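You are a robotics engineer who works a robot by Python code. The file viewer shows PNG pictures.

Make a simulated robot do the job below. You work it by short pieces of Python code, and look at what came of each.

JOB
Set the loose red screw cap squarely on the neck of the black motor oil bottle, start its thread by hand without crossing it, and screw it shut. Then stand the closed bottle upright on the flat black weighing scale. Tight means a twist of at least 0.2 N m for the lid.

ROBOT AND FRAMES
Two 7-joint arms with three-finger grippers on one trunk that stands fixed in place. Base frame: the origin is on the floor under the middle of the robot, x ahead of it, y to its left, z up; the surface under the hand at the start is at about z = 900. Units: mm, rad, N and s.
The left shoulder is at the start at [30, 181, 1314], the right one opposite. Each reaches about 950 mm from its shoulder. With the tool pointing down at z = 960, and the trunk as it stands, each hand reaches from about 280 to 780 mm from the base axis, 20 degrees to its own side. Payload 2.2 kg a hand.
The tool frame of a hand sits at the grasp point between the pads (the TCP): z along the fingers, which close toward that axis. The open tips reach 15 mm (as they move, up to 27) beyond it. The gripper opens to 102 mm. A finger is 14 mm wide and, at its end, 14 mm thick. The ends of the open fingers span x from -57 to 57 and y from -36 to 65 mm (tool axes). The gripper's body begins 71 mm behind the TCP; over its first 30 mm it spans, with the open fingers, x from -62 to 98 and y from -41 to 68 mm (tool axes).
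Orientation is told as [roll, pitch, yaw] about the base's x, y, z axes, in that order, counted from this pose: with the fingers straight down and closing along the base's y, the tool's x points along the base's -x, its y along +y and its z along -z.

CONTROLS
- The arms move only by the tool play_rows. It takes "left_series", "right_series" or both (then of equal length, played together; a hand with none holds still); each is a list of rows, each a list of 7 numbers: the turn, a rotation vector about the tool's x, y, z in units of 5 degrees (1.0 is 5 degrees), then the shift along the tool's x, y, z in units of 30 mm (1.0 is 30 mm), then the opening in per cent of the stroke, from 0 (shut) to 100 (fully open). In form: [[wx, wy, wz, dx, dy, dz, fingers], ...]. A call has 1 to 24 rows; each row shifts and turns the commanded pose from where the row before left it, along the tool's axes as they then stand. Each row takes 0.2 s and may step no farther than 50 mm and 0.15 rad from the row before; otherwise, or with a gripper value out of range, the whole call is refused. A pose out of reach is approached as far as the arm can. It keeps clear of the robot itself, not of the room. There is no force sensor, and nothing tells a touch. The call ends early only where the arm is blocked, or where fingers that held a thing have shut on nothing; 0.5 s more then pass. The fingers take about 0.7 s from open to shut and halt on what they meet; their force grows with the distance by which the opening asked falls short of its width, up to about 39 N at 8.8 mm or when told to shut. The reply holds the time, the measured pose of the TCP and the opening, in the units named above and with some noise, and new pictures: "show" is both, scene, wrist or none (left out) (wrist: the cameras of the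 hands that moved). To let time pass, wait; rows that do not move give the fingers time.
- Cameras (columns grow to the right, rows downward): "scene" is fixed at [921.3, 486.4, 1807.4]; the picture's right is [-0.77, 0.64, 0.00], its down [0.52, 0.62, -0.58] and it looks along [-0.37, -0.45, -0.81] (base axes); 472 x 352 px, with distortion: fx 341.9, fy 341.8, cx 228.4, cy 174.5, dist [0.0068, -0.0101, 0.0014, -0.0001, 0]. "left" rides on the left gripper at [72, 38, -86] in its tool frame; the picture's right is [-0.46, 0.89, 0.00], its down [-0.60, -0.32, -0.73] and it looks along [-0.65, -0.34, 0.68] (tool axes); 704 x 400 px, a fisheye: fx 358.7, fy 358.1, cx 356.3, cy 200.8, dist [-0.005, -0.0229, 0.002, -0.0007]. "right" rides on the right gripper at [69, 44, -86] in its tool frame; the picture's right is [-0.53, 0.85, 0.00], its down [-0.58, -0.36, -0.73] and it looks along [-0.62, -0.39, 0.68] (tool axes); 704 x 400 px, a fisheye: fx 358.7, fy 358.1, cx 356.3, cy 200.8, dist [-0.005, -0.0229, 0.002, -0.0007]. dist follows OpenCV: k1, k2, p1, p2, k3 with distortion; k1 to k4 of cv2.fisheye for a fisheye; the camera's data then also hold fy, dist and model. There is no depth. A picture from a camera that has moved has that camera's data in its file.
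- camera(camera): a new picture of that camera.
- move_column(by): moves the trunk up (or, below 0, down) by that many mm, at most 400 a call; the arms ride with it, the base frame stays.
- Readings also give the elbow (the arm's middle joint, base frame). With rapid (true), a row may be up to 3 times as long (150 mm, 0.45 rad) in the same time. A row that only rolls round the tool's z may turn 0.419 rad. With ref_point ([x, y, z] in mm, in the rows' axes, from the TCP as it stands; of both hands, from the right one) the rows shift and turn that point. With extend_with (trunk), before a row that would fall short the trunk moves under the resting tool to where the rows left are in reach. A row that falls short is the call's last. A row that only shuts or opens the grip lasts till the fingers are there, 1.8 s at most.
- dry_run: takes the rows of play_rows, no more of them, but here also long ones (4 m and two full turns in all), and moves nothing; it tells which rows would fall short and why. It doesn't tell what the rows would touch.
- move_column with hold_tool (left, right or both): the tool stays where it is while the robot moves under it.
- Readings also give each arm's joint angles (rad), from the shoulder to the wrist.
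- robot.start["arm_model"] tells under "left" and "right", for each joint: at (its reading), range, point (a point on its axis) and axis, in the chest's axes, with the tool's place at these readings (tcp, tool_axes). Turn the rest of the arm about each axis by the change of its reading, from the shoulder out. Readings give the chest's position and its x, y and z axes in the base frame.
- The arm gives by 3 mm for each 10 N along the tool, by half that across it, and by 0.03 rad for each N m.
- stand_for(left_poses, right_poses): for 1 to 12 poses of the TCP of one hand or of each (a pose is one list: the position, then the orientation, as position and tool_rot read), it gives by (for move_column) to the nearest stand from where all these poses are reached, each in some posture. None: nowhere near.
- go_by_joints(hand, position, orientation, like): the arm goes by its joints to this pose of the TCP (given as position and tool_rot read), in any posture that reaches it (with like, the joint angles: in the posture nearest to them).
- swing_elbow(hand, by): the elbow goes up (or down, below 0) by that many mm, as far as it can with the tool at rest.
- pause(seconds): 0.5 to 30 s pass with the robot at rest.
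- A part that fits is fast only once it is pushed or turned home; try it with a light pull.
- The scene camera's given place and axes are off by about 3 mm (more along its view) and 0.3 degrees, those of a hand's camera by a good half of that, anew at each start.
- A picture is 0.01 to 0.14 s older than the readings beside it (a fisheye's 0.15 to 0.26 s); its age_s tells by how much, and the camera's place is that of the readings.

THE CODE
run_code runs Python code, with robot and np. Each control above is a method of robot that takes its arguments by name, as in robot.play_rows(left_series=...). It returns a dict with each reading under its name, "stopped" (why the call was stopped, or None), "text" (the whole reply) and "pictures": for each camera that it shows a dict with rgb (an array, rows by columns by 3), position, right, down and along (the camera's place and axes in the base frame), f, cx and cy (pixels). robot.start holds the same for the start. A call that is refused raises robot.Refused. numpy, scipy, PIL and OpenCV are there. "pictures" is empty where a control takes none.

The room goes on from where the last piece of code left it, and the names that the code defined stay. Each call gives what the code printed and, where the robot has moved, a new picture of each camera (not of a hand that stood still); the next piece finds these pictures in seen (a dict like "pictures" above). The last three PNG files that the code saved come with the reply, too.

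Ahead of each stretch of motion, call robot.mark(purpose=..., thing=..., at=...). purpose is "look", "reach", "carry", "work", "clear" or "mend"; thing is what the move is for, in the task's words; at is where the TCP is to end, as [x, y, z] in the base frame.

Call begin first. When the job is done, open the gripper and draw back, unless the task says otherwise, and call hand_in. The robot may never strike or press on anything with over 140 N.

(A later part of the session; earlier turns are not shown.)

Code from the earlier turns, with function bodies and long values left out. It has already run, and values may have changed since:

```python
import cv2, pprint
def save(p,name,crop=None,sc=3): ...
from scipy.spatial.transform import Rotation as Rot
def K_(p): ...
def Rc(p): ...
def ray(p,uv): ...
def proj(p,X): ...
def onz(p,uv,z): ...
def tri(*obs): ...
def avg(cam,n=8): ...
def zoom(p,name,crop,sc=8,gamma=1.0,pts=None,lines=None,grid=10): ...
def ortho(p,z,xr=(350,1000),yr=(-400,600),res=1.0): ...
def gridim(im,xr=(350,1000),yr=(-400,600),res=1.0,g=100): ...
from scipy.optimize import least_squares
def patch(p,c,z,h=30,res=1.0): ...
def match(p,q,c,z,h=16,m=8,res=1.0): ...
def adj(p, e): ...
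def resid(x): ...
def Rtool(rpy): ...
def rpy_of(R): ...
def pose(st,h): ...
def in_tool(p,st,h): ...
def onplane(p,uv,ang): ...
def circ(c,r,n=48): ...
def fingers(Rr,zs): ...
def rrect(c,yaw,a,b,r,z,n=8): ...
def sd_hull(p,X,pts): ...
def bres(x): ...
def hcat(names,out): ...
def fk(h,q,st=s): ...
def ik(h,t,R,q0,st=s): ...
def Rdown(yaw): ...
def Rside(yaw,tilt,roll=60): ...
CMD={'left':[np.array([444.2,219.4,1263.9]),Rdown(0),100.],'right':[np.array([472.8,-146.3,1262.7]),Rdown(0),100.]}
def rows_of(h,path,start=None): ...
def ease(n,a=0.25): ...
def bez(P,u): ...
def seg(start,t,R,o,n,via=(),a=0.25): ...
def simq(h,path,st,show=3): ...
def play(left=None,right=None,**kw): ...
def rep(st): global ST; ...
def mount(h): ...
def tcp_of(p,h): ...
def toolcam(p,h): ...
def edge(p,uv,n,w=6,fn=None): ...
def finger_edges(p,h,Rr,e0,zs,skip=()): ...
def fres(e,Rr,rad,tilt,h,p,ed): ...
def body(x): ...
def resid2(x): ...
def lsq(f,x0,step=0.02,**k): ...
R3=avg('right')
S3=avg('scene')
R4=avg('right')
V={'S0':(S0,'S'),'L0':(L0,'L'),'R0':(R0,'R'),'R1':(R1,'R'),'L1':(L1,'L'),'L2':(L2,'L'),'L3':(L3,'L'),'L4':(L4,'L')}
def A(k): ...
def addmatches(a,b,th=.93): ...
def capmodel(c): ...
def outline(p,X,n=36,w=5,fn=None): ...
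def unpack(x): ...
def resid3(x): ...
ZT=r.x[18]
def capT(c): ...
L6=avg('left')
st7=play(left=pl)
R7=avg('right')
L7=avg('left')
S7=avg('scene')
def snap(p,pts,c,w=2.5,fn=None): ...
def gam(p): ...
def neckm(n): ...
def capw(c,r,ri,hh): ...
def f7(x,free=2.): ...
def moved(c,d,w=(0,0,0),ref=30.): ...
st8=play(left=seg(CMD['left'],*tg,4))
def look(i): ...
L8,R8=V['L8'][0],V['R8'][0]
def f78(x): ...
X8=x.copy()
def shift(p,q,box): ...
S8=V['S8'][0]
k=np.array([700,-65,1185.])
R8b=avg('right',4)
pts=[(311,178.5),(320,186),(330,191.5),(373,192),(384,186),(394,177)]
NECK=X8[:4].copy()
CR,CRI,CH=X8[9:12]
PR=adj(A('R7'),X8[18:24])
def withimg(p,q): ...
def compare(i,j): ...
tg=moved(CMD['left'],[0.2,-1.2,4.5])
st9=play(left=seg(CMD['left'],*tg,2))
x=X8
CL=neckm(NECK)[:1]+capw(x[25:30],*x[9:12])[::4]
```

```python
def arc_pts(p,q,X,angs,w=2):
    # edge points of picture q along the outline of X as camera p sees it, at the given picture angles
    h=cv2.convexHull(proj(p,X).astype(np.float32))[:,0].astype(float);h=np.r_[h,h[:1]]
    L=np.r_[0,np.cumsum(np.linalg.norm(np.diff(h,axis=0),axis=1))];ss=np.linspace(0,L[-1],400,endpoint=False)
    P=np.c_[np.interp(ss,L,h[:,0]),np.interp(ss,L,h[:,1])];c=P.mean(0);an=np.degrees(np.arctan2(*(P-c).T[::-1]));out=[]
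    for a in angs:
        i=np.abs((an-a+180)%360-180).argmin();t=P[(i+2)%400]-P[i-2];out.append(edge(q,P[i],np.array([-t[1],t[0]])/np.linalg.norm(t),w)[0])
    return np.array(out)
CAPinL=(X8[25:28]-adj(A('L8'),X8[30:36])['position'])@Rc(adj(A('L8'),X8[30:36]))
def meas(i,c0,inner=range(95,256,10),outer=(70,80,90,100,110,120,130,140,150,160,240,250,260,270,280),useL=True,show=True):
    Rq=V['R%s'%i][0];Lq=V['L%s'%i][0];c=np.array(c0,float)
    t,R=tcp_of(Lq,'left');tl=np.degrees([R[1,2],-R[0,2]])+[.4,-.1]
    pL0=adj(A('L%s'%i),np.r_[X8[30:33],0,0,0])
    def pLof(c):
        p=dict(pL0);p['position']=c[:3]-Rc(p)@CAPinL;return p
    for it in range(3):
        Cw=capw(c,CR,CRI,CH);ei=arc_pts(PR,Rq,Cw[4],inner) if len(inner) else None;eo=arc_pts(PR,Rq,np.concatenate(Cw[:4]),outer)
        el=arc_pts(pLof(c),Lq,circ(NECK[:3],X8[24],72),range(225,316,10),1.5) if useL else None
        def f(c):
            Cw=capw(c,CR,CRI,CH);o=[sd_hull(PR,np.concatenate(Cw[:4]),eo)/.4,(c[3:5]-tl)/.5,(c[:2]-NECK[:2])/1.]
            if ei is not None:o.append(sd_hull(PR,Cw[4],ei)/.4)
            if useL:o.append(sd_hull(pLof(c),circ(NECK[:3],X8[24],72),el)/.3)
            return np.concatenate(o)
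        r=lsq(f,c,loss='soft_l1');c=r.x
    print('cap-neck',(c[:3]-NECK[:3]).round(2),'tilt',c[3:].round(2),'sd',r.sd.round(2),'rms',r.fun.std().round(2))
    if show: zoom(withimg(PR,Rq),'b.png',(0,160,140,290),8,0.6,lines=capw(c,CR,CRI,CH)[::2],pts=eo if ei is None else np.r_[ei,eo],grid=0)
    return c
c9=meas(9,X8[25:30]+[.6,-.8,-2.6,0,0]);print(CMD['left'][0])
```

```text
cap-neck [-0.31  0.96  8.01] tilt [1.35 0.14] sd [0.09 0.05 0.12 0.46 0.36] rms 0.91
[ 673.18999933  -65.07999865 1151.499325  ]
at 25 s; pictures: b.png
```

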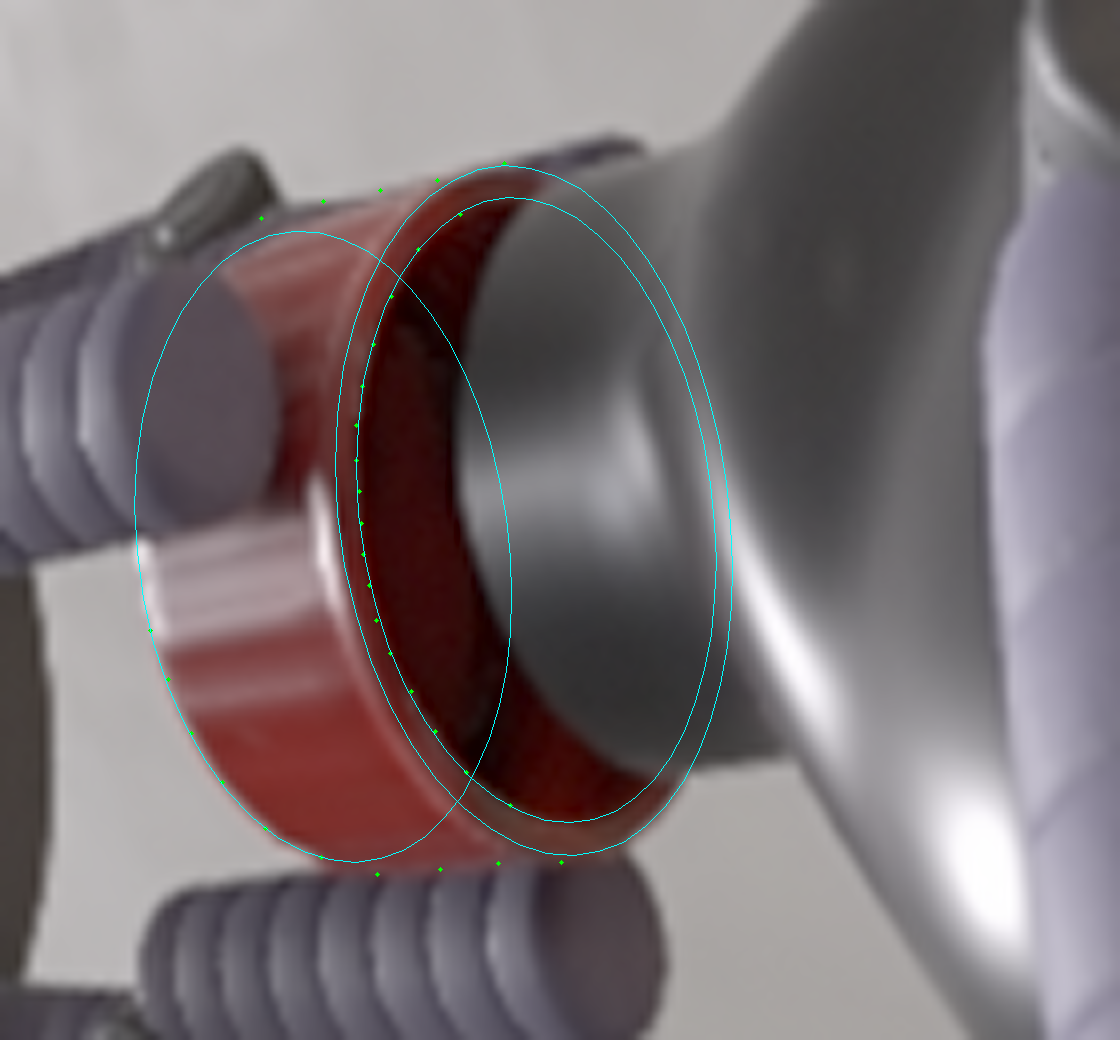

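```python
robot.mark(purpose='carry',thing='red screw cap',at=[673.5,-66.,1138.])
tg=moved(CMD['left'],[0.1,-0.7,-7.5])
st10=play(left=seg(CMD['left'],*tg,3));t10,Rt10=look(10);compare(9,10);print(st10['chest axes'])
print('cap in R',shift(V['R9'][0],V['R10'][0],(10,190,50,270)))
zoom(V['L10'][0],'a.png',(290,50,420,210),6,0.5)
zoom(withimg(PR,V['R10'][0]),'b.png',(0,160,130,285),8,0.6,lines=capw(np.r_[NECK[:3]+[0,0,.5],0,0],CR,CRI,CH)[::2])
```

```text
t 25.8 stopped None
left [ 674.5  -67.1 1144.5] err [ 1.2 -1.3  0.5] roterr(mrad) [-1.8 -3.2  3.7] open 35.5 q [-0.382, 1.115, 0.239, 0.653, -0.346, 1.285, 2.829]
right [655.7 -72.9 990.4] err [-0.4  0.9 -1.6] roterr(mrad) [ 2.2  4.8 -0.9] open 77.8 q [-0.199, 1.052, 0.771, 1.176, -2.527, 1.414, 0.642]
left tcp [ 672.75  -68.12 1144.27] axis tilt [1.8 5.1] yaw 133.22 cap bottom [ 672.81  -67.97 1113.87]
right tcp [655.54 -72.2  991.01] [ 2.6  3.1 -2.1]
scene: trunk (array([-0., -0.]), 1.0) bottle (array([-0.25, -0.02]), 0.999) forearm (array([-0.76,  2.73]), 0.971)
R cam: label (array([ 0.02, -0.  ]), 0.999) card (array([ 0.59, -0.2 ]), 0.999)
[[1.0, 0.0, -0.0042], [0.0, 1.0, 0.0003], [0.0042, -0.0003, 1.0]]
cap in R (array([ 6.23, -2.6 ]), 0.988)
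at 26 s; pictures: scene, left, a.png, b.png
```

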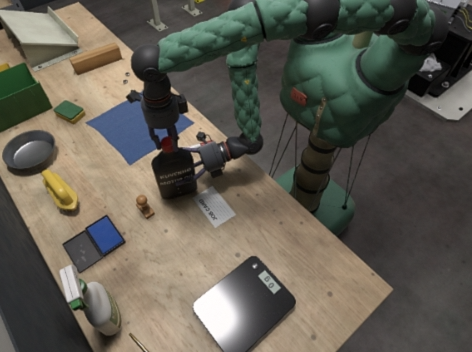

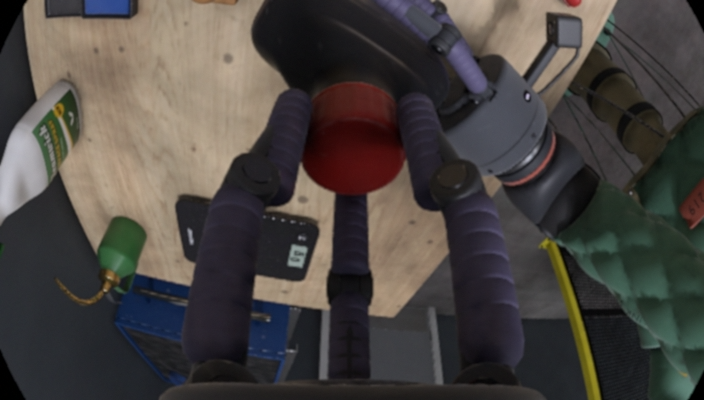

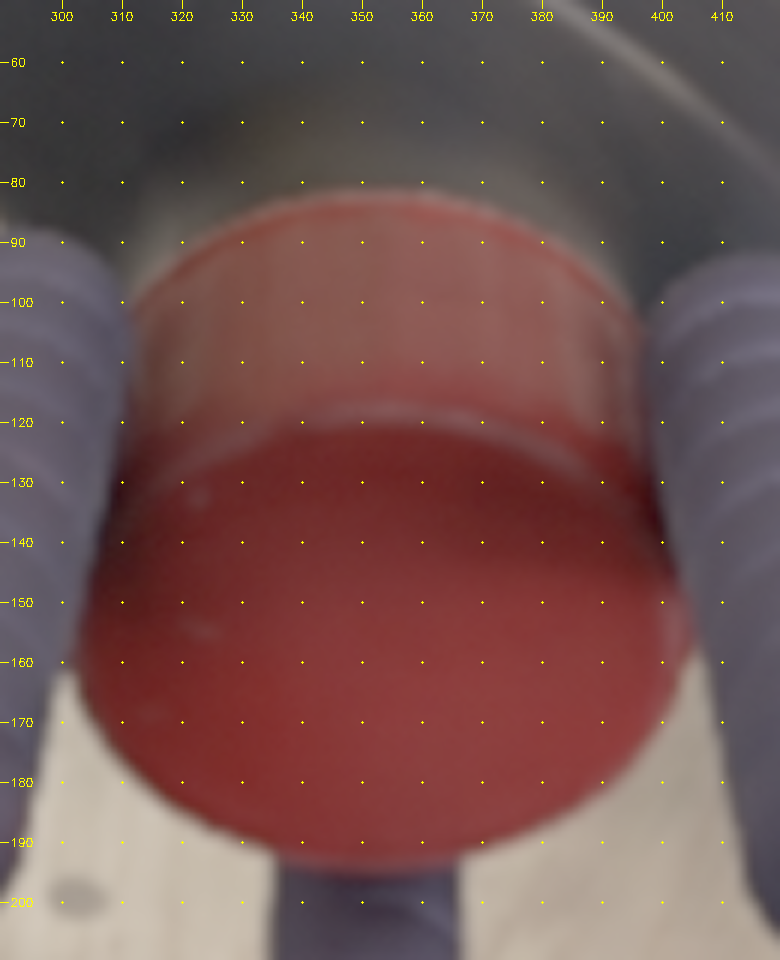

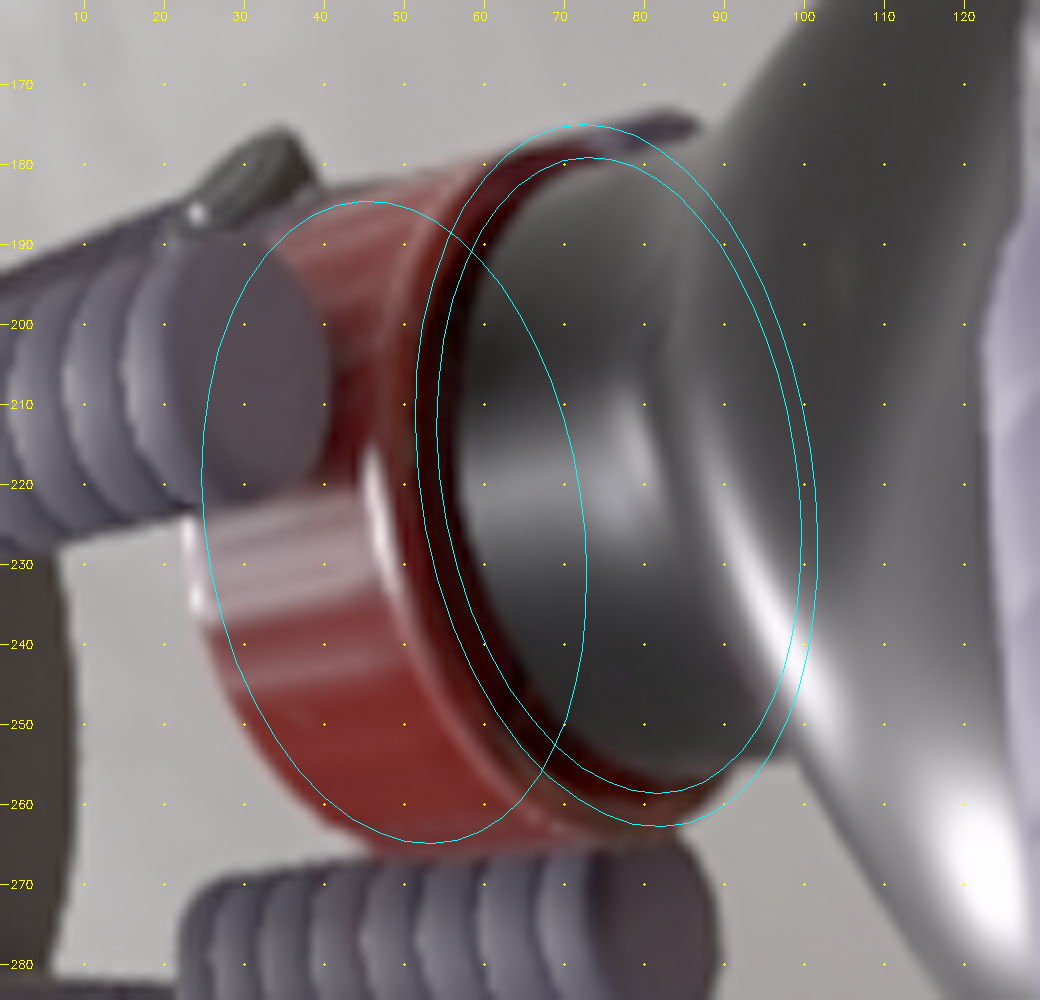

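```python
TS=[(666,215),(777,28),(816,159),(752,180),(744,143),(909,31),(661,488),(775,477),(638,143),(874,-43),(952,29),(886,-15),(990,100),(860,120),(830,60),(950,160),(900,220)]
def tabpose(ref,pref,k,init=None):
    q=A(k) if init is None else withimg(init,V[k][0])
    for it in range(2):
        ob=[]
        for c in TS:
            r=match(pref,q,c,ZT,h=16,m=7)
            if r and r[1]>.93 and r[2]>.004: ob.append((np.r_[c,ZT],proj(q,[c[0]+r[0][0],c[1]+r[0][1],ZT])))
        r=least_squares(lambda e:np.r_[np.concatenate([proj(adj(q,e),X)-u for X,u in ob])/.08,e/[.3,.3,.3,4,4,4]],np.zeros(6),loss='soft_l1');q=adj(q,r.x)
    return q,len(ob),r.fun.std()
P7=adj(A('L7'),X8[12:18])
for i in(8,9,10):
    q,n,e=tabpose('L7',P7,'L%d'%i);print(i,n,round(e,2),'cap-neck',(q['position']+Rc(q)@CAPinL-NECK[:3]).round(2),'rot vs 7',(1000*Rot.from_matrix(Rc(q)@Rc(P7).T).as_rotvec()).round(1))
c9=meas(9,c9,outer=(110,120,130,140,150,160,240,250,260,270,280),show=False)
c10=meas(10,np.r_[NECK[:3]+[0,0,2.5],0,0],outer=(60,110,120,130,140,150,160,240,250,260,270,280),useL=False)
```

```text
8 9 0.59 cap-neck [ 0.3   0.91 11.16] rot vs 7 [ 5.4 -4.  -0.5]
9 10 0.6 cap-neck [-0.5   1.54  9.06] rot vs 7 [11.8  2.3 -0.2]
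10 11 1.59 cap-neck [0.51 0.01 3.6 ] rot vs 7 [11.4  4.7 -0.1]
cap-neck [-0.11  1.04  8.25] tilt [1.11 0.2 ] sd [0.1  0.06 0.14 0.52 0.37] rms 0.84
cap-neck [-0.03  0.37  3.05] tilt [0.86 0.2 ] sd [0.49 0.19 0.59 0.39 0.42] rms 0.87
at 26 s; pictures: b.png
```

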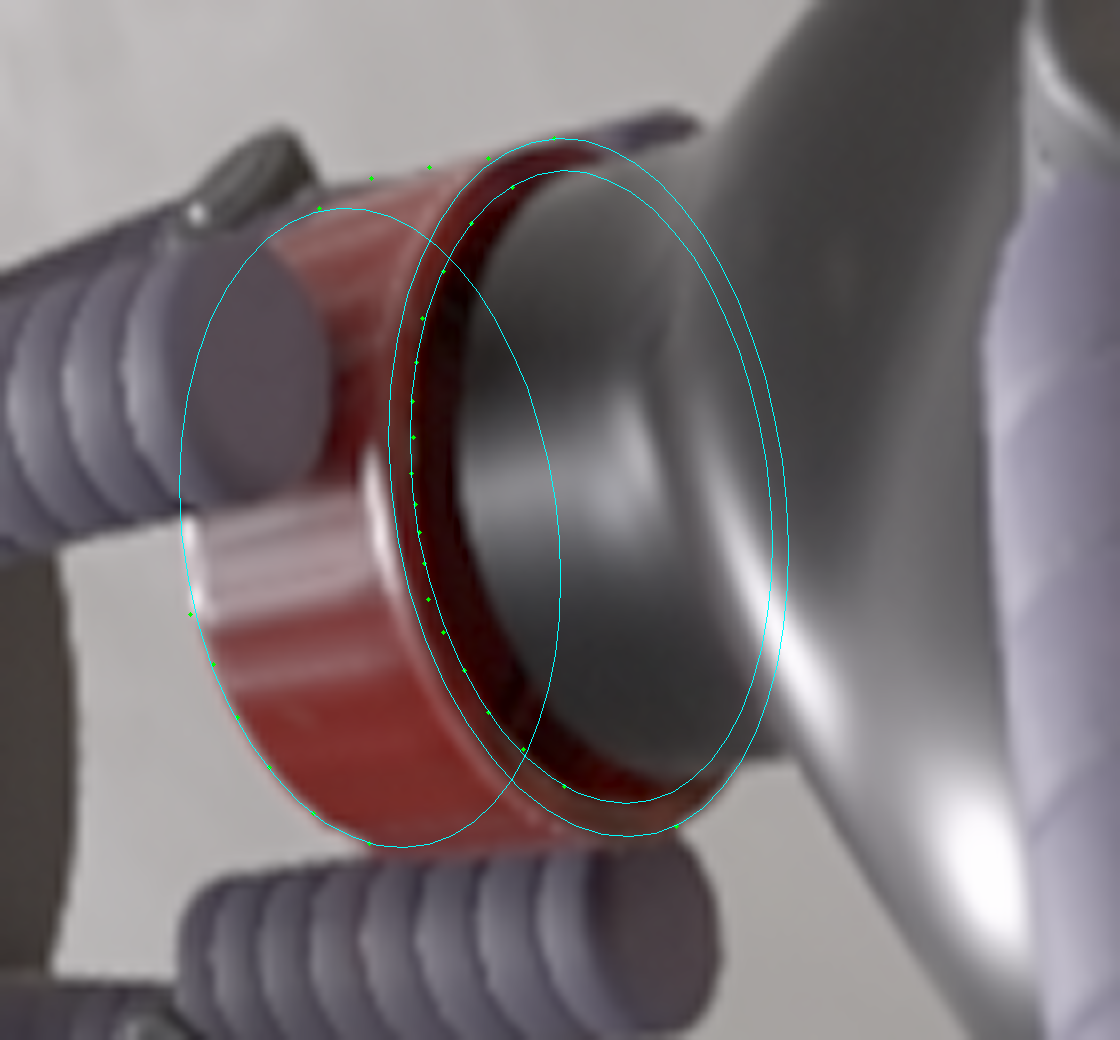

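```python
tg=moved(CMD['left'],[0,0.2,-2.5],[-0.004,0,0])
st11=play(left=seg(CMD['left'],*tg,2));t11,Rt11=look(11);compare(10,11);print(st11['chest axes'])
print('cap in R',shift(V['R10'][0],V['R11'][0],(10,190,50,270)))
q,n,e=tabpose('L7',P7,'L11');print(n,round(e,2),'cap-neck',(q['position']+Rc(q)@CAPinL-NECK[:3]).round(2),'rot vs 7',(1000*Rot.from_matrix(Rc(q)@Rc(P7).T).as_rotvec()).round(1))
c11=meas(11,c10-[0,0,.7,0,0],outer=(60,110,120,130,140,150,160,240,250,260,270,280),useL=False)
```

```text
t 26.5 stopped None
left [ 673.   -67.  1141.9] err [-0.3 -1.5  0.4] roterr(mrad) [ 2.2 -3.1  3.7] open 35.5 q [-0.38, 1.115, 0.243, 0.656, -0.346, 1.278, 2.829]
right [655.7 -72.9 990.4] err [-0.4  0.9 -1.6] roterr(mrad) [1.7 3.1 0.1] open 77.8 q [-0.199, 1.052, 0.771, 1.176, -2.527, 1.414, 0.642]
left tcp [ 674.21  -66.7  1140.75] axis tilt [-1.2  5.3] yaw 133.22 cap bottom [ 674.17  -66.54 1110.35]
right tcp [655.55 -72.21 991.03] [ 2.4  2.8 -2.1]
scene: trunk (array([0.01, 0.03]), 1.0) bottle (array([-0.05,  0.03]), 0.999) forearm (array([0.02, 0.93]), 0.995)
R cam: label (array([0.02, 0.  ]), 0.999) card (array([-0.03,  0.1 ]), 0.999)
[[1.0, 0.0, -0.0042], [0.0, 1.0, 0.0003], [0.0042, -0.0003, 1.0]]
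cap in R (array([ 5.62, -1.66]), 0.992)
9 0.45 cap-neck [ 0.18 -0.08 -1.15] rot vs 7 [13.   2.7  0.3]
cap-neck [-0.84 -0.19  0.88] tilt [1.06 3.08] sd [0.84 0.26 1.   0.51 0.71] rms 1.85
at 27 s; pictures: scene, b.png
```

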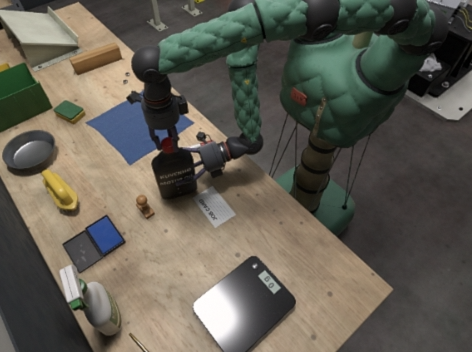

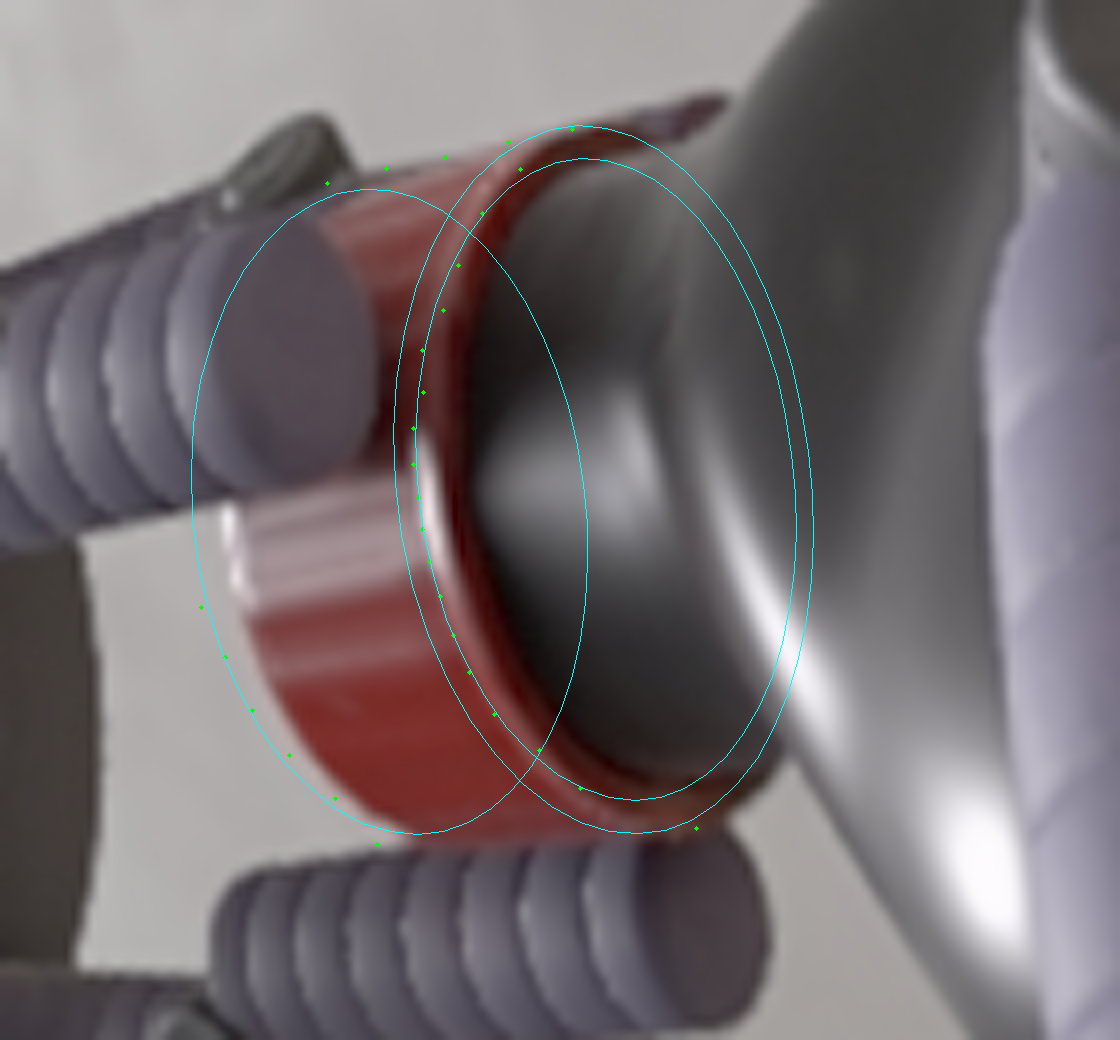

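```python
tg=moved(CMD['left'],[0,0,-5])
st12=play(left=seg(CMD['left'],*tg,2));t12,Rt12=look(12);compare(10,12);print(st12['chest axes'])
print('cap in R',shift(V['R11'][0],V['R12'][0],(10,190,54,270)))
q,n,e=tabpose('L7',P7,'L12');print(n,round(e,2),'cap-neck',(q['position']+Rc(q)@CAPinL-NECK[:3]).round(2),'rot vs 7',(1000*Rot.from_matrix(Rc(q)@Rc(P7).T).as_rotvec()).round(1))
zoom(V['R11'][0],'t1.png',(0,165,125,285),5,0.6);zoom(V['R12'][0],'t2.png',(0,165,125,285),5,0.6);hcat(['t1.png','t2.png'],'a.png')
print([proj(PR,NECK[:3]+[-17,-8,-z])[0].round(1) for z in range(0,13)])
```

```text
t 27.2 stopped None
left [ 674.4  -66.5 1139.6] err [ 1.1 -1.   3.1] roterr(mrad) [-4.6  2.7  4.7] open 35.5 q [-0.375, 1.122, 0.239, 0.649, -0.337, 1.283, 2.822]
right [655.8 -72.4 990.3] err [-0.3  1.4 -1.7] roterr(mrad) [ 1.8 -0.5  2.1] open 77.8 q [-0.199, 1.054, 0.771, 1.175, -2.529, 1.415, 0.642]
left tcp [ 673.37  -67.14 1139.54] axis tilt [-7.  -1.4] yaw 133.1 cap bottom [ 673.15  -67.18 1109.15]
right tcp [656.4  -73.87 990.15] [ 2.5  1.7 -0.9]
scene: trunk (array([ 0.02, -0.02]), 1.0) bottle (array([0.07, 0.13]), 0.999) forearm (array([0.07, 2.28]), 0.983)
R cam: label (array([0.01, 0.02]), 0.998) card (array([ 1.19, -0.15]), 0.998)
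[[1.0, 0.0, -0.004], [0.0, 1.0, 0.0002], [0.004, -0.0002, 1.0]]
cap in R (array([ 2.85, -0.79]), 0.997)
9 0.68 cap-neck [-0.46  0.   -3.94] rot vs 7 [ 8.8  6.6 -0.3]
[np.float64(53.6), np.float64(55.1), np.float64(56.6), np.float64(58.1), np.float64(59.7), np.float64(61.3), np.float64(62.8), np.float64(64.4), np.float64(66.1), np.float64(67.7), np.float64(69.3), np.float64(71.0), np.float64(72.7)]
at 27 s; pictures: scene, a.png
```

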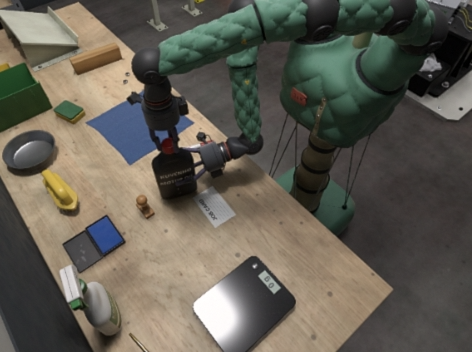

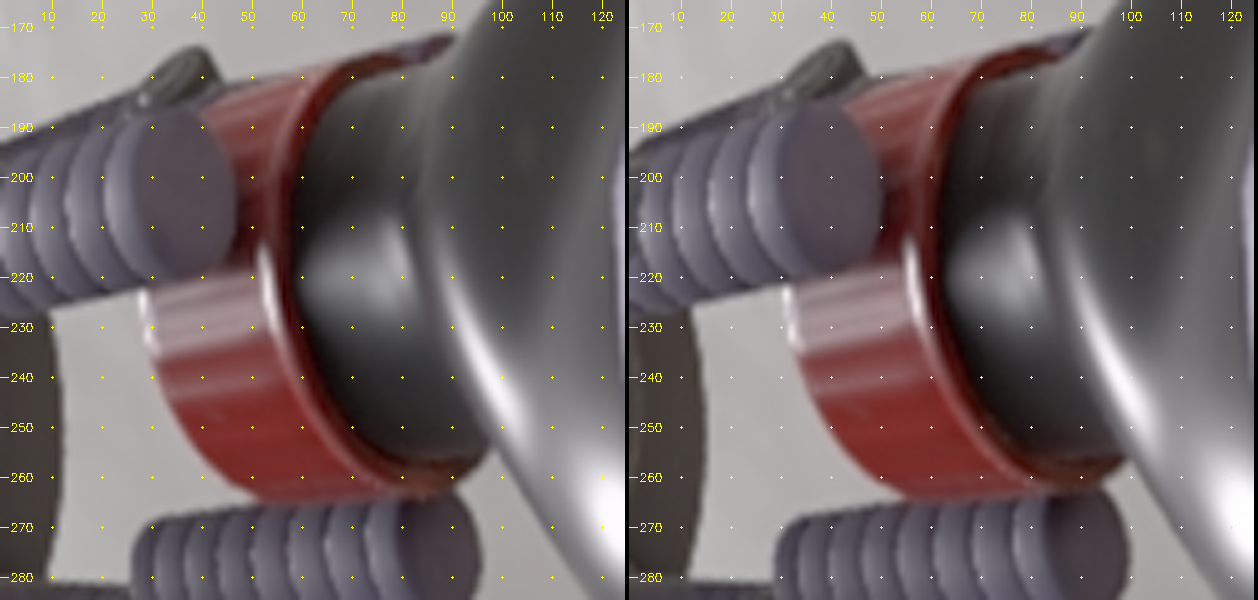

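```python
def screw(degs,dz=0.):
    t,R,o=CMD['left'];out=[];tot=sum(degs)
    for d in degs:
        t=t+R[:,2]*dz*d/tot;R=R@Rot.from_euler('z',d,degrees=True).as_matrix();out.append((t,R,o))
    return out
def status(i,ref=12):
    t,R=look(i);compare(ref,i);print(ST['chest axes'],ST.get("left joints allow a turn about the tool's z of"))
    Rq=V['R%s'%i][0];red=lambda v:-(v[:,0]-v[:,1])
    print('rim u',[round(edge(Rq,np.array([66.,v]),np.array([1.,0]),10,red)[0][0],1) for v in(195,205,215,225,235)],'ref',[round(edge(V['R12'][0],np.array([66.,v]),np.array([1.,0]),10,red)[0][0],1) for v in(195,205,215,225,235)])
    zoom(V['R%s'%ref][0],'t1.png',(0,160,125,285),5,0.6);zoom(Rq,'t2.png',(0,160,125,285),5,0.6);hcat(['t1.png','t2.png'],'a.png')
    zoom(V['L%s'%ref][0],'t1.png',(290,65,420,205),5,0.5);zoom(V['L%s'%i][0],'t2.png',(290,65,420,205),5,0.5);hcat(['t1.png','t2.png'],'b.png')
robot.mark(purpose='work',thing='red screw cap',at=[673.5,-66.5,1136.])
st13=play(left=screw([3,6]+[8.4]*9+[5.4],1.0));status(13)
```

```text
t 30.2 stopped None
left [ 674.7  -66.4 1139.4] err [ 1.4 -0.9  3.9] roterr(mrad) [-0.6 -3.1  9.5] open 35.5 q [-0.375, 1.141, 0.182, 0.703, -0.344, 1.264, 1.264]
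right [655.8 -72.8 990.5] err [-0.3  1.  -1.5] roterr(mrad) [-1.6  5.8 -3.9] open 77.8 q [-0.199, 1.054, 0.77, 1.175, -2.525, 1.414, 0.637]
left tcp [ 674.2   -67.61 1138.73] axis tilt [-1.1  1. ] yaw 43.6 cap bottom [ 674.16  -67.58 1108.33]
right tcp [656.37 -72.49 990.87] [-0.8  5.6 -3.4]
scene: trunk (array([ 0.03, -0.02]), 0.999) bottle (array([-0.21, -0.01]), 0.997) forearm (array([-0.2, -0. ]), 0.998)
R cam: label (array([ 0.02, -0.02]), 0.999) card (array([-1.51, -0.52]), 0.946)
[[1.0, 0.0, -0.0039], [0.0, 1.0, 0.0003], [0.0039, -0.0003, 1.0]] [4.189, -1.745]
rim u [np.float64(60.6), np.float64(61.7), np.float64(61.6), np.float64(63.4), np.float64(66.2)] ref [np.float64(62.6), np.float64(60.7), np.float64(60.7), np.float64(61.5), np.float64(61.2)]
at 30 s; pictures: scene, left, a.png, b.png
```

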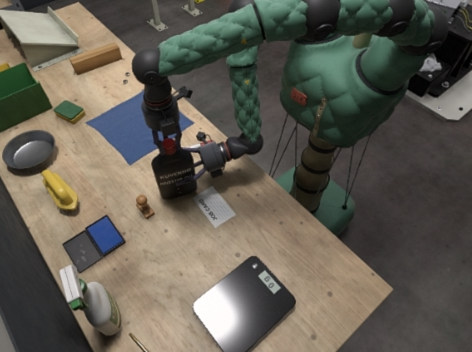

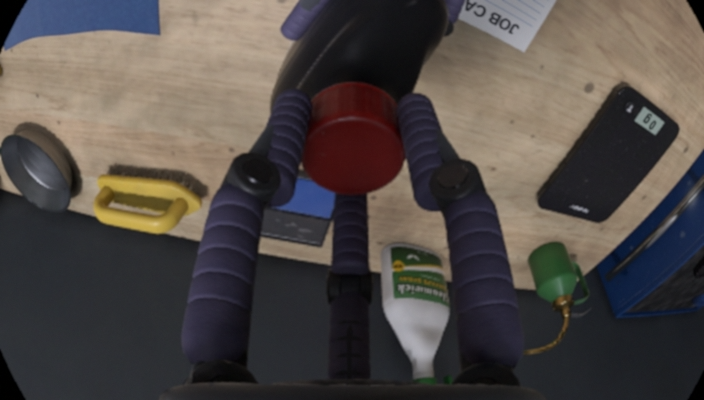

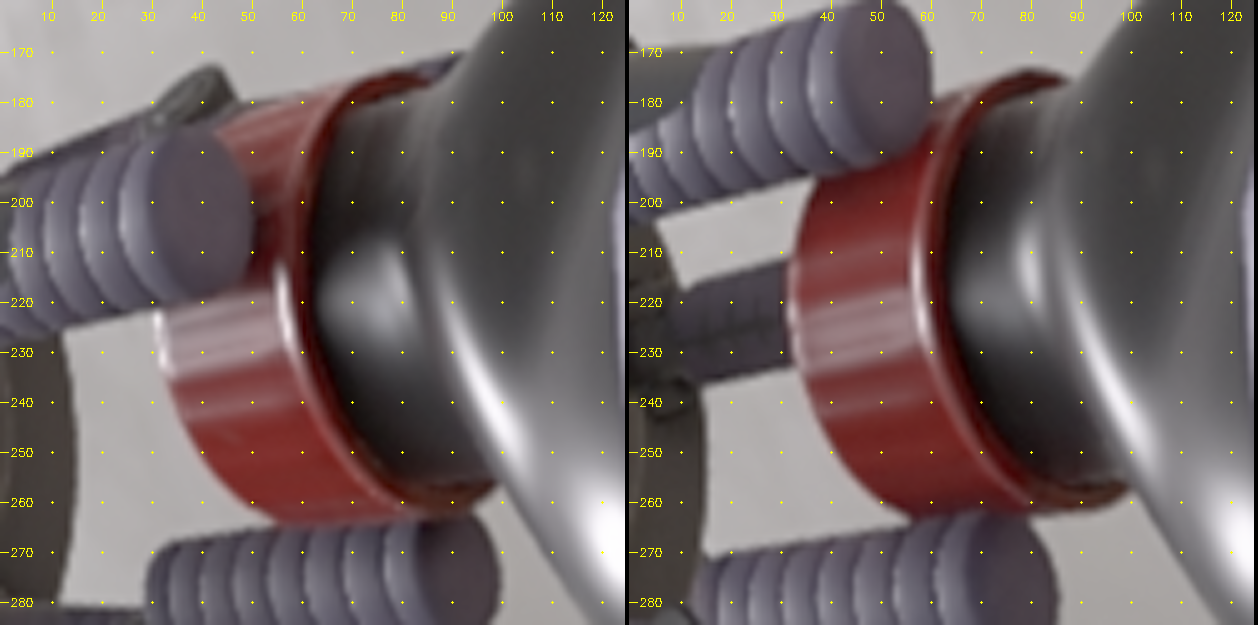

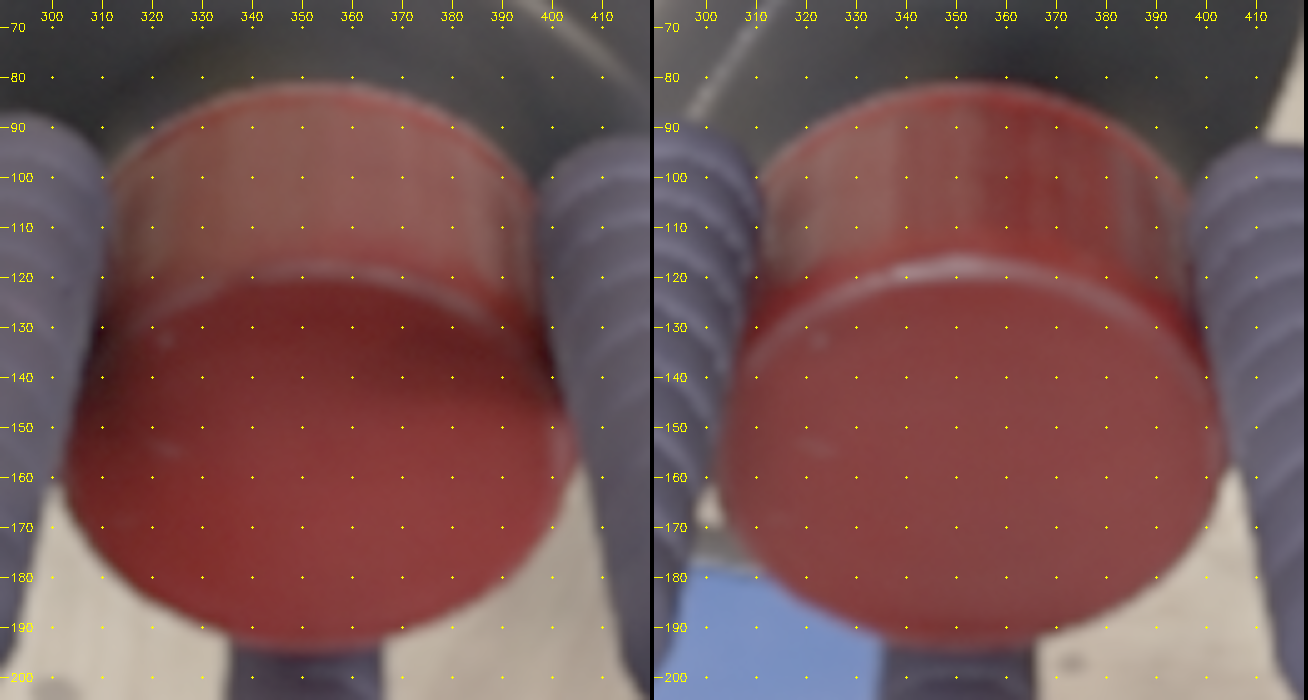

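```python
st14=play(left=screw([7,13]+[16]*8+[12,5]));status(14)
def rimu(Rq,vs=(200,210,220,230,240,250),u0=None):
    return [float(round(edge(Rq,np.array([u,v],float),np.array([1.,0]),5,lambda v:-v[:,1])[0][0],1)) for u,v in((36,200),(34,210),(37,240),(42,250),(47,256))]
for i in(12,13,14):print(rimu(V['R%d'%i][0]))
```

```text
t 33.1 stopped None
left [ 675.8  -67.  1137. ] err [ 2.5 -1.5  1.5] roterr(mrad) [-7.9  0.7  6.3] open 35.5 q [-0.374, 1.169, 0.098, 0.78, -0.339, 1.239, -1.614]
right [656.  -72.7 991.3] err [-0.1  1.1 -0.7] roterr(mrad) [ 6.1  3.7 -6.9] open 77.8 q [-0.202, 1.054, 0.771, 1.175, -2.519, 1.414, 0.644]
left tcp [ 673.83  -67.79 1135.77] axis tilt [-0.2 -6. ] yaw -121.42 cap bottom [ 673.82  -67.97 1105.37]
right tcp [655.23 -72.83 990.23] [ 5.4  3.1 -6.3]
scene: trunk (array([-0.02,  0.03]), 0.999) bottle (array([-0.06, -0.05]), 0.997) forearm (array([-0.24,  0.21]), 0.992)
R cam: label (array([ 0.06, -0.02]), 0.996) card (array([-0.11, -1.49]), 0.996)
[[1.0, 0.0, -0.0042], [0.0, 1.0, 0.0003], [0.0042, -0.0003, 1.0]] [1.396, -4.538]
rim u [np.float64(63.6), np.float64(65.0), np.float64(65.2), np.float64(66.3), np.float64(66.3)] ref [np.float64(62.6), np.float64(60.7), np.float64(60.7), np.float64(61.5), np.float64(61.2)]
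[35.4, 30.6, 34.3, 39.1, 43.6]
[34.7, 32.3, 35.7, 40.6, 45.1]
[34.8, 32.5, 34.8, 44.4, 49.5]
at 33 s; pictures: scene, left, a.png, b.png
```

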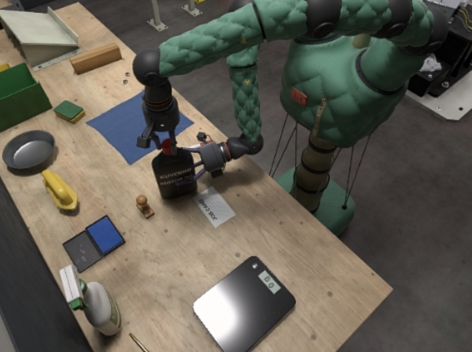

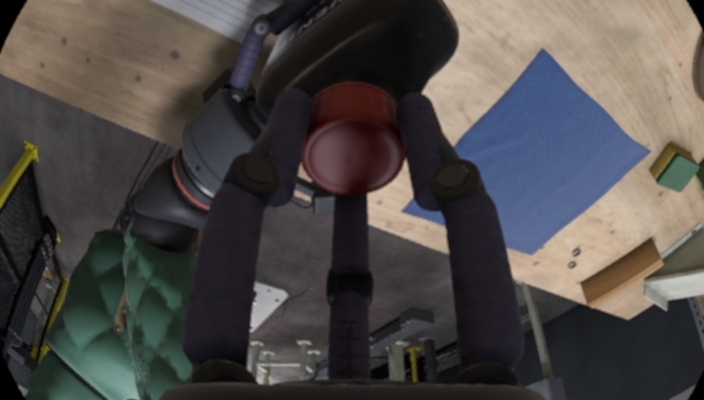

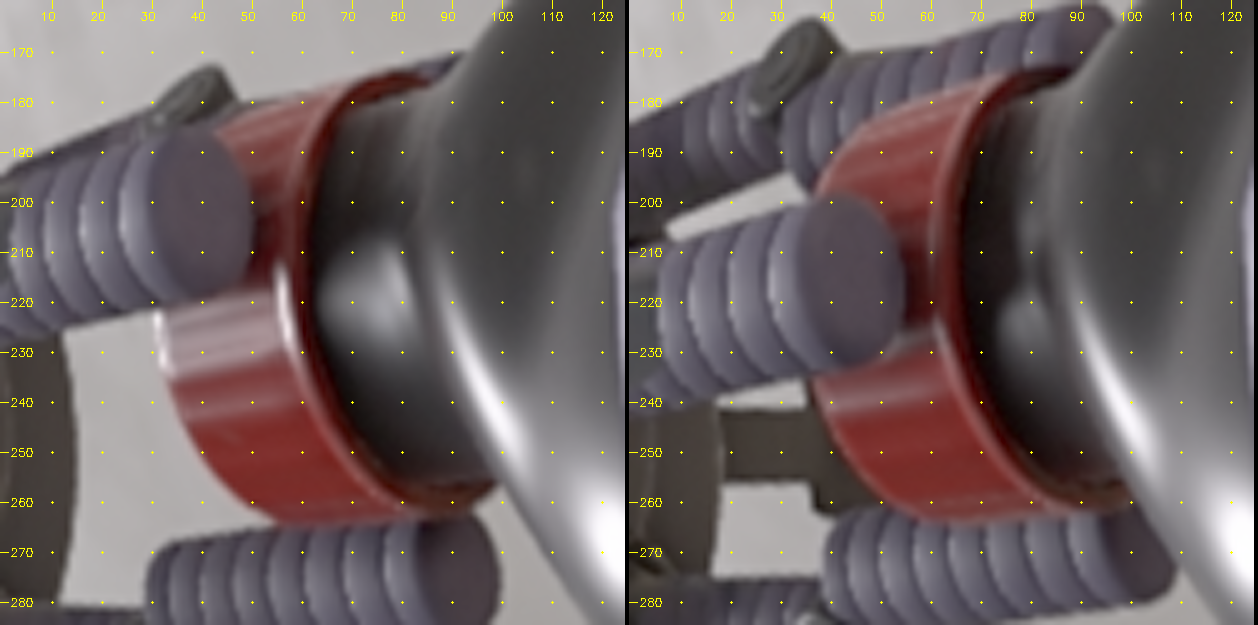

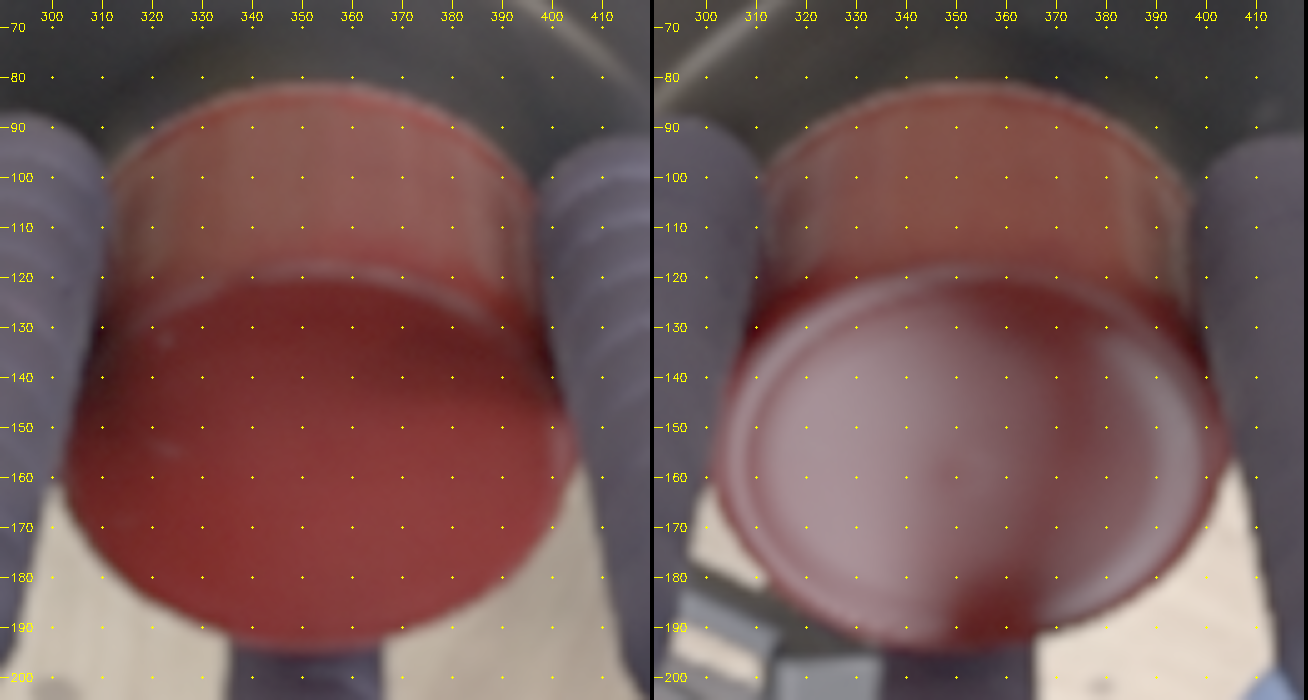

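```python
def bgyaw(i,ref=12):
    return shift(V['R%s'%ref][0],V['R%s'%i][0],(358,8,420,48))
st15=play(left=screw([6,8.4,8.4,8.4,7],0.6));status(15)
for i in(7,9,11,13,14,15):print(i,rimu(V['R%d'%i][0]),bgyaw(i))
```

```text
t 34.7 stopped None
left [ 675.5  -66.7 1136.9] err [ 2.2 -1.2  2. ] roterr(mrad) [-1.9 -3.  42. ] open 35.5 q [-0.375, 1.178, 0.082, 0.789, -0.346, 1.241, -2.243]
right [656.8 -75.  991.4] err [ 0.7 -1.2 -0.6] roterr(mrad) [ -3.7   9.2 -40.4] open 77.8 q [-0.215, 1.066, 0.761, 1.159, -2.471, 1.419, 0.627]
left tcp [ 674.24  -67.34 1135.57] axis tilt [1.8 2.3] yaw -157.84 cap bottom [ 674.3   -67.27 1105.17]
right tcp [654.87 -73.91 991.31] [ -2.9   7.2 -41.5]
scene: trunk (array([-0.  , -0.02]), 1.0) bottle (array([-0.26, -0.38]), 0.994) forearm (array([-0.48,  0.07]), 0.981)
R cam: label (array([0.89, 3.49]), 0.901) card (array([1.38, 0.43]), 0.963)
[[1.0, 0.0, -0.0041], [0.0, 1.0, 0.0003], [0.0041, -0.0003, 1.0]] [0.698, -5.236]
rim u [np.float64(63.4), np.float64(60.8), np.float64(62.6), np.float64(64.7), np.float64(66.8)] ref [np.float64(62.6), np.float64(60.7), np.float64(60.7), np.float64(61.5), np.float64(61.2)]
7 [32.0, 34.3, 39.8, 42.6, 48.8] (array([-1.3,  0.6]), 0.999)
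9 [32.9, 34.5, 32.9, 40.4, 46.3] (array([-0.64,  0.38]), 0.997)
11 [32.0, 29.8, 33.0, 37.9, 42.8] (array([-1.27,  0.57]), 0.999)
13 [34.7, 32.3, 35.7, 40.6, 45.1] (array([-1.43,  0.95]), 0.999)
14 [34.8, 32.5, 34.8, 44.4, 49.5] (array([-1.35,  0.94]), 0.999)
15 [37.2, 33.8, 35.8, 43.6, 43.0] (array([-2.26,  3.21]), 0.74)
at 35 s; pictures: scene, left, a.png, b.png
```

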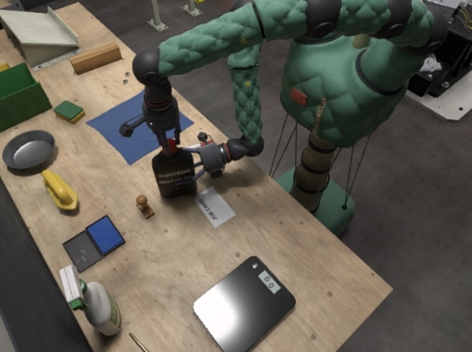

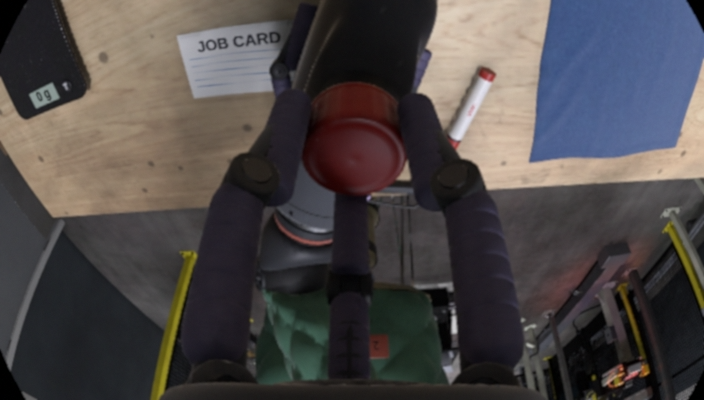

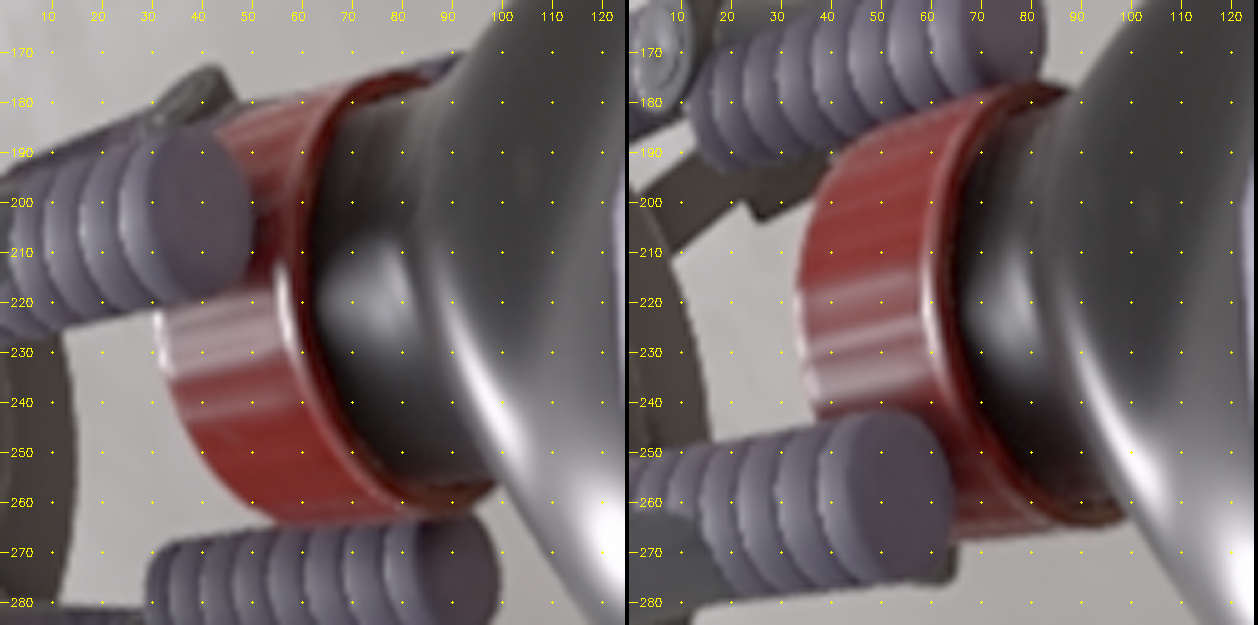

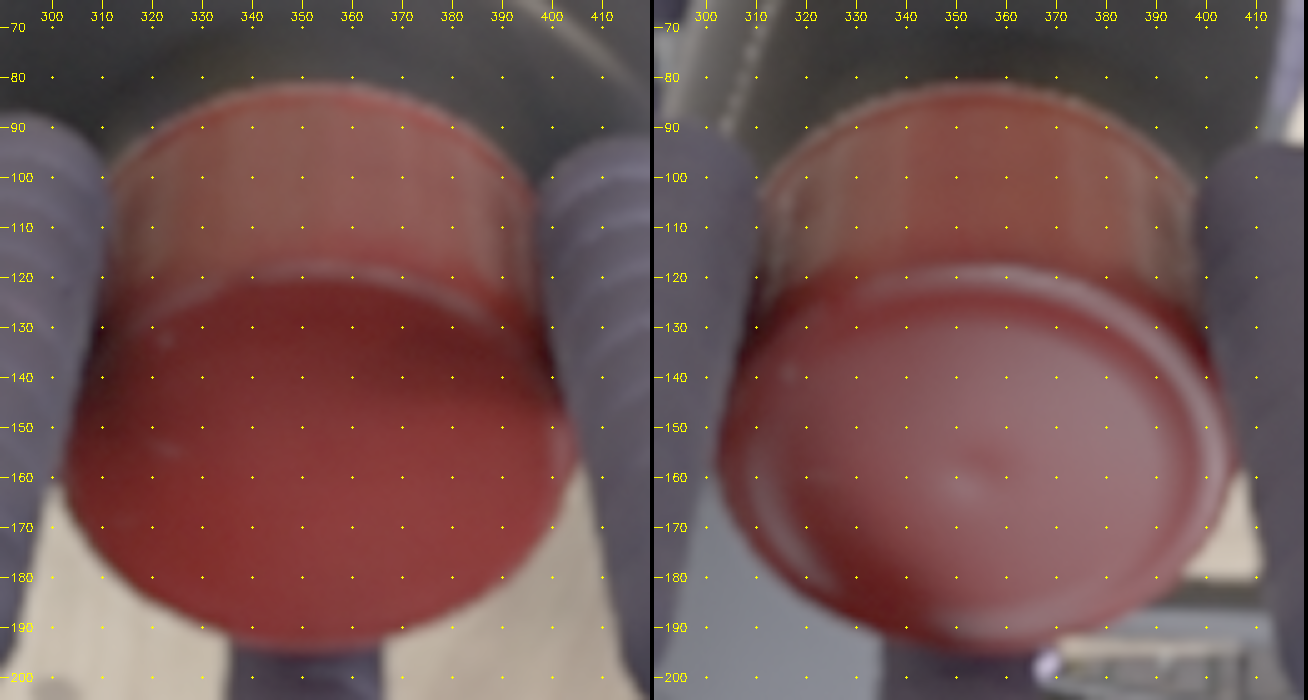

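```python
PARK=np.array([490,390,1310.])
c=CMD['left']
op=[(c[0],c[1],o) for o in(36,50,60)]
pl=op+seg(op[-1],PARK,Rdown(-45),100,19,via=[c[0]+[0,0,190],[610,80,1320]])
print(np.array([p[0] for p in pl]).round())
rr=np.array(rows_of('left',pl));print(np.linalg.norm(rr[:,:3],axis=1).max()*np.radians(5),np.linalg.norm(rr[:,3:6],axis=1).max()*30)
d=robot.dry_run(left_series=rr.tolist())['text'];print(d)
if 'every row' in d:
    robot.mark(purpose='clear',thing='red screw cap',at=PARK.tolist())
    st16=play(left=pl);look(16)
    zoom(V['R14'][0],'t1.png',(0,160,125,285),5,0.6);zoom(withimg(PR,V['R16'][0]),'t2.png',(0,160,125,285),5,0.6,lines=capw(np.r_[NECK[:3]+[0,0,-7.3],0,0],CR,CRI,CH)[::2]);hcat(['t1.png','t2.png'],'a.png')
    zoom(V['R16'][0],'b.png',(0,0,704,400),2,0.6,grid=0)
```

```text
[[ 673.  -65. 1135.]
 [ 673.  -65. 1135.]
 [ 673.  -65. 1135.]
 [ 673.  -65. 1139.]
 [ 673.  -65. 1152.]
 [ 672.  -63. 1174.]
 [ 670.  -57. 1204.]
 [ 663.  -41. 1239.]
 [ 651.  -14. 1269.]
 [ 637.   20. 1288.]
 [ 622.   57. 1300.]
 [ 607.   95. 1307.]
 [ 591.  133. 1311.]
 [ 576.  172. 1313.]
 [ 560.  210. 1314.]
 [ 545.  249. 1314.]
 [ 530.  288. 1313.]
 [ 515.  325. 1312.]
 [ 504.  353. 1311.]
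 [ 496.  374. 1311.]
 [ 492.  386. 1310.]
 [ 490.  390. 1310.]]
0.14096649392937655 41.6431625068424
every row is in reach
t 41.1 stopped None
left [ 491.1  387.3 1309.1] err [ 1.1 -2.7 -0.9] roterr(mrad) [-2.1 -2.1  8.4] open 98.7 q [0.244, 0.15, 0.194, 1.522, -0.363, 1.206, -0.906]
right [656.5 -72.6 991.1] err [ 0.4  1.2 -0.9] roterr(mrad) [ 1.2  5.  -1.9] open 77.8 q [-0.197, 1.052, 0.77, 1.175, -2.527, 1.41, 0.641]
left tcp [ 489.71  386.94 1308.44] axis tilt [ 1.7 -1.2] yaw -44.6 cap bottom [ 489.77  386.9  1278.04]
right tcp [655.41 -72.03 989.91] [ 1.3  4.3 -4. ]
at 41 s; pictures: scene, left, a.png, b.png
```

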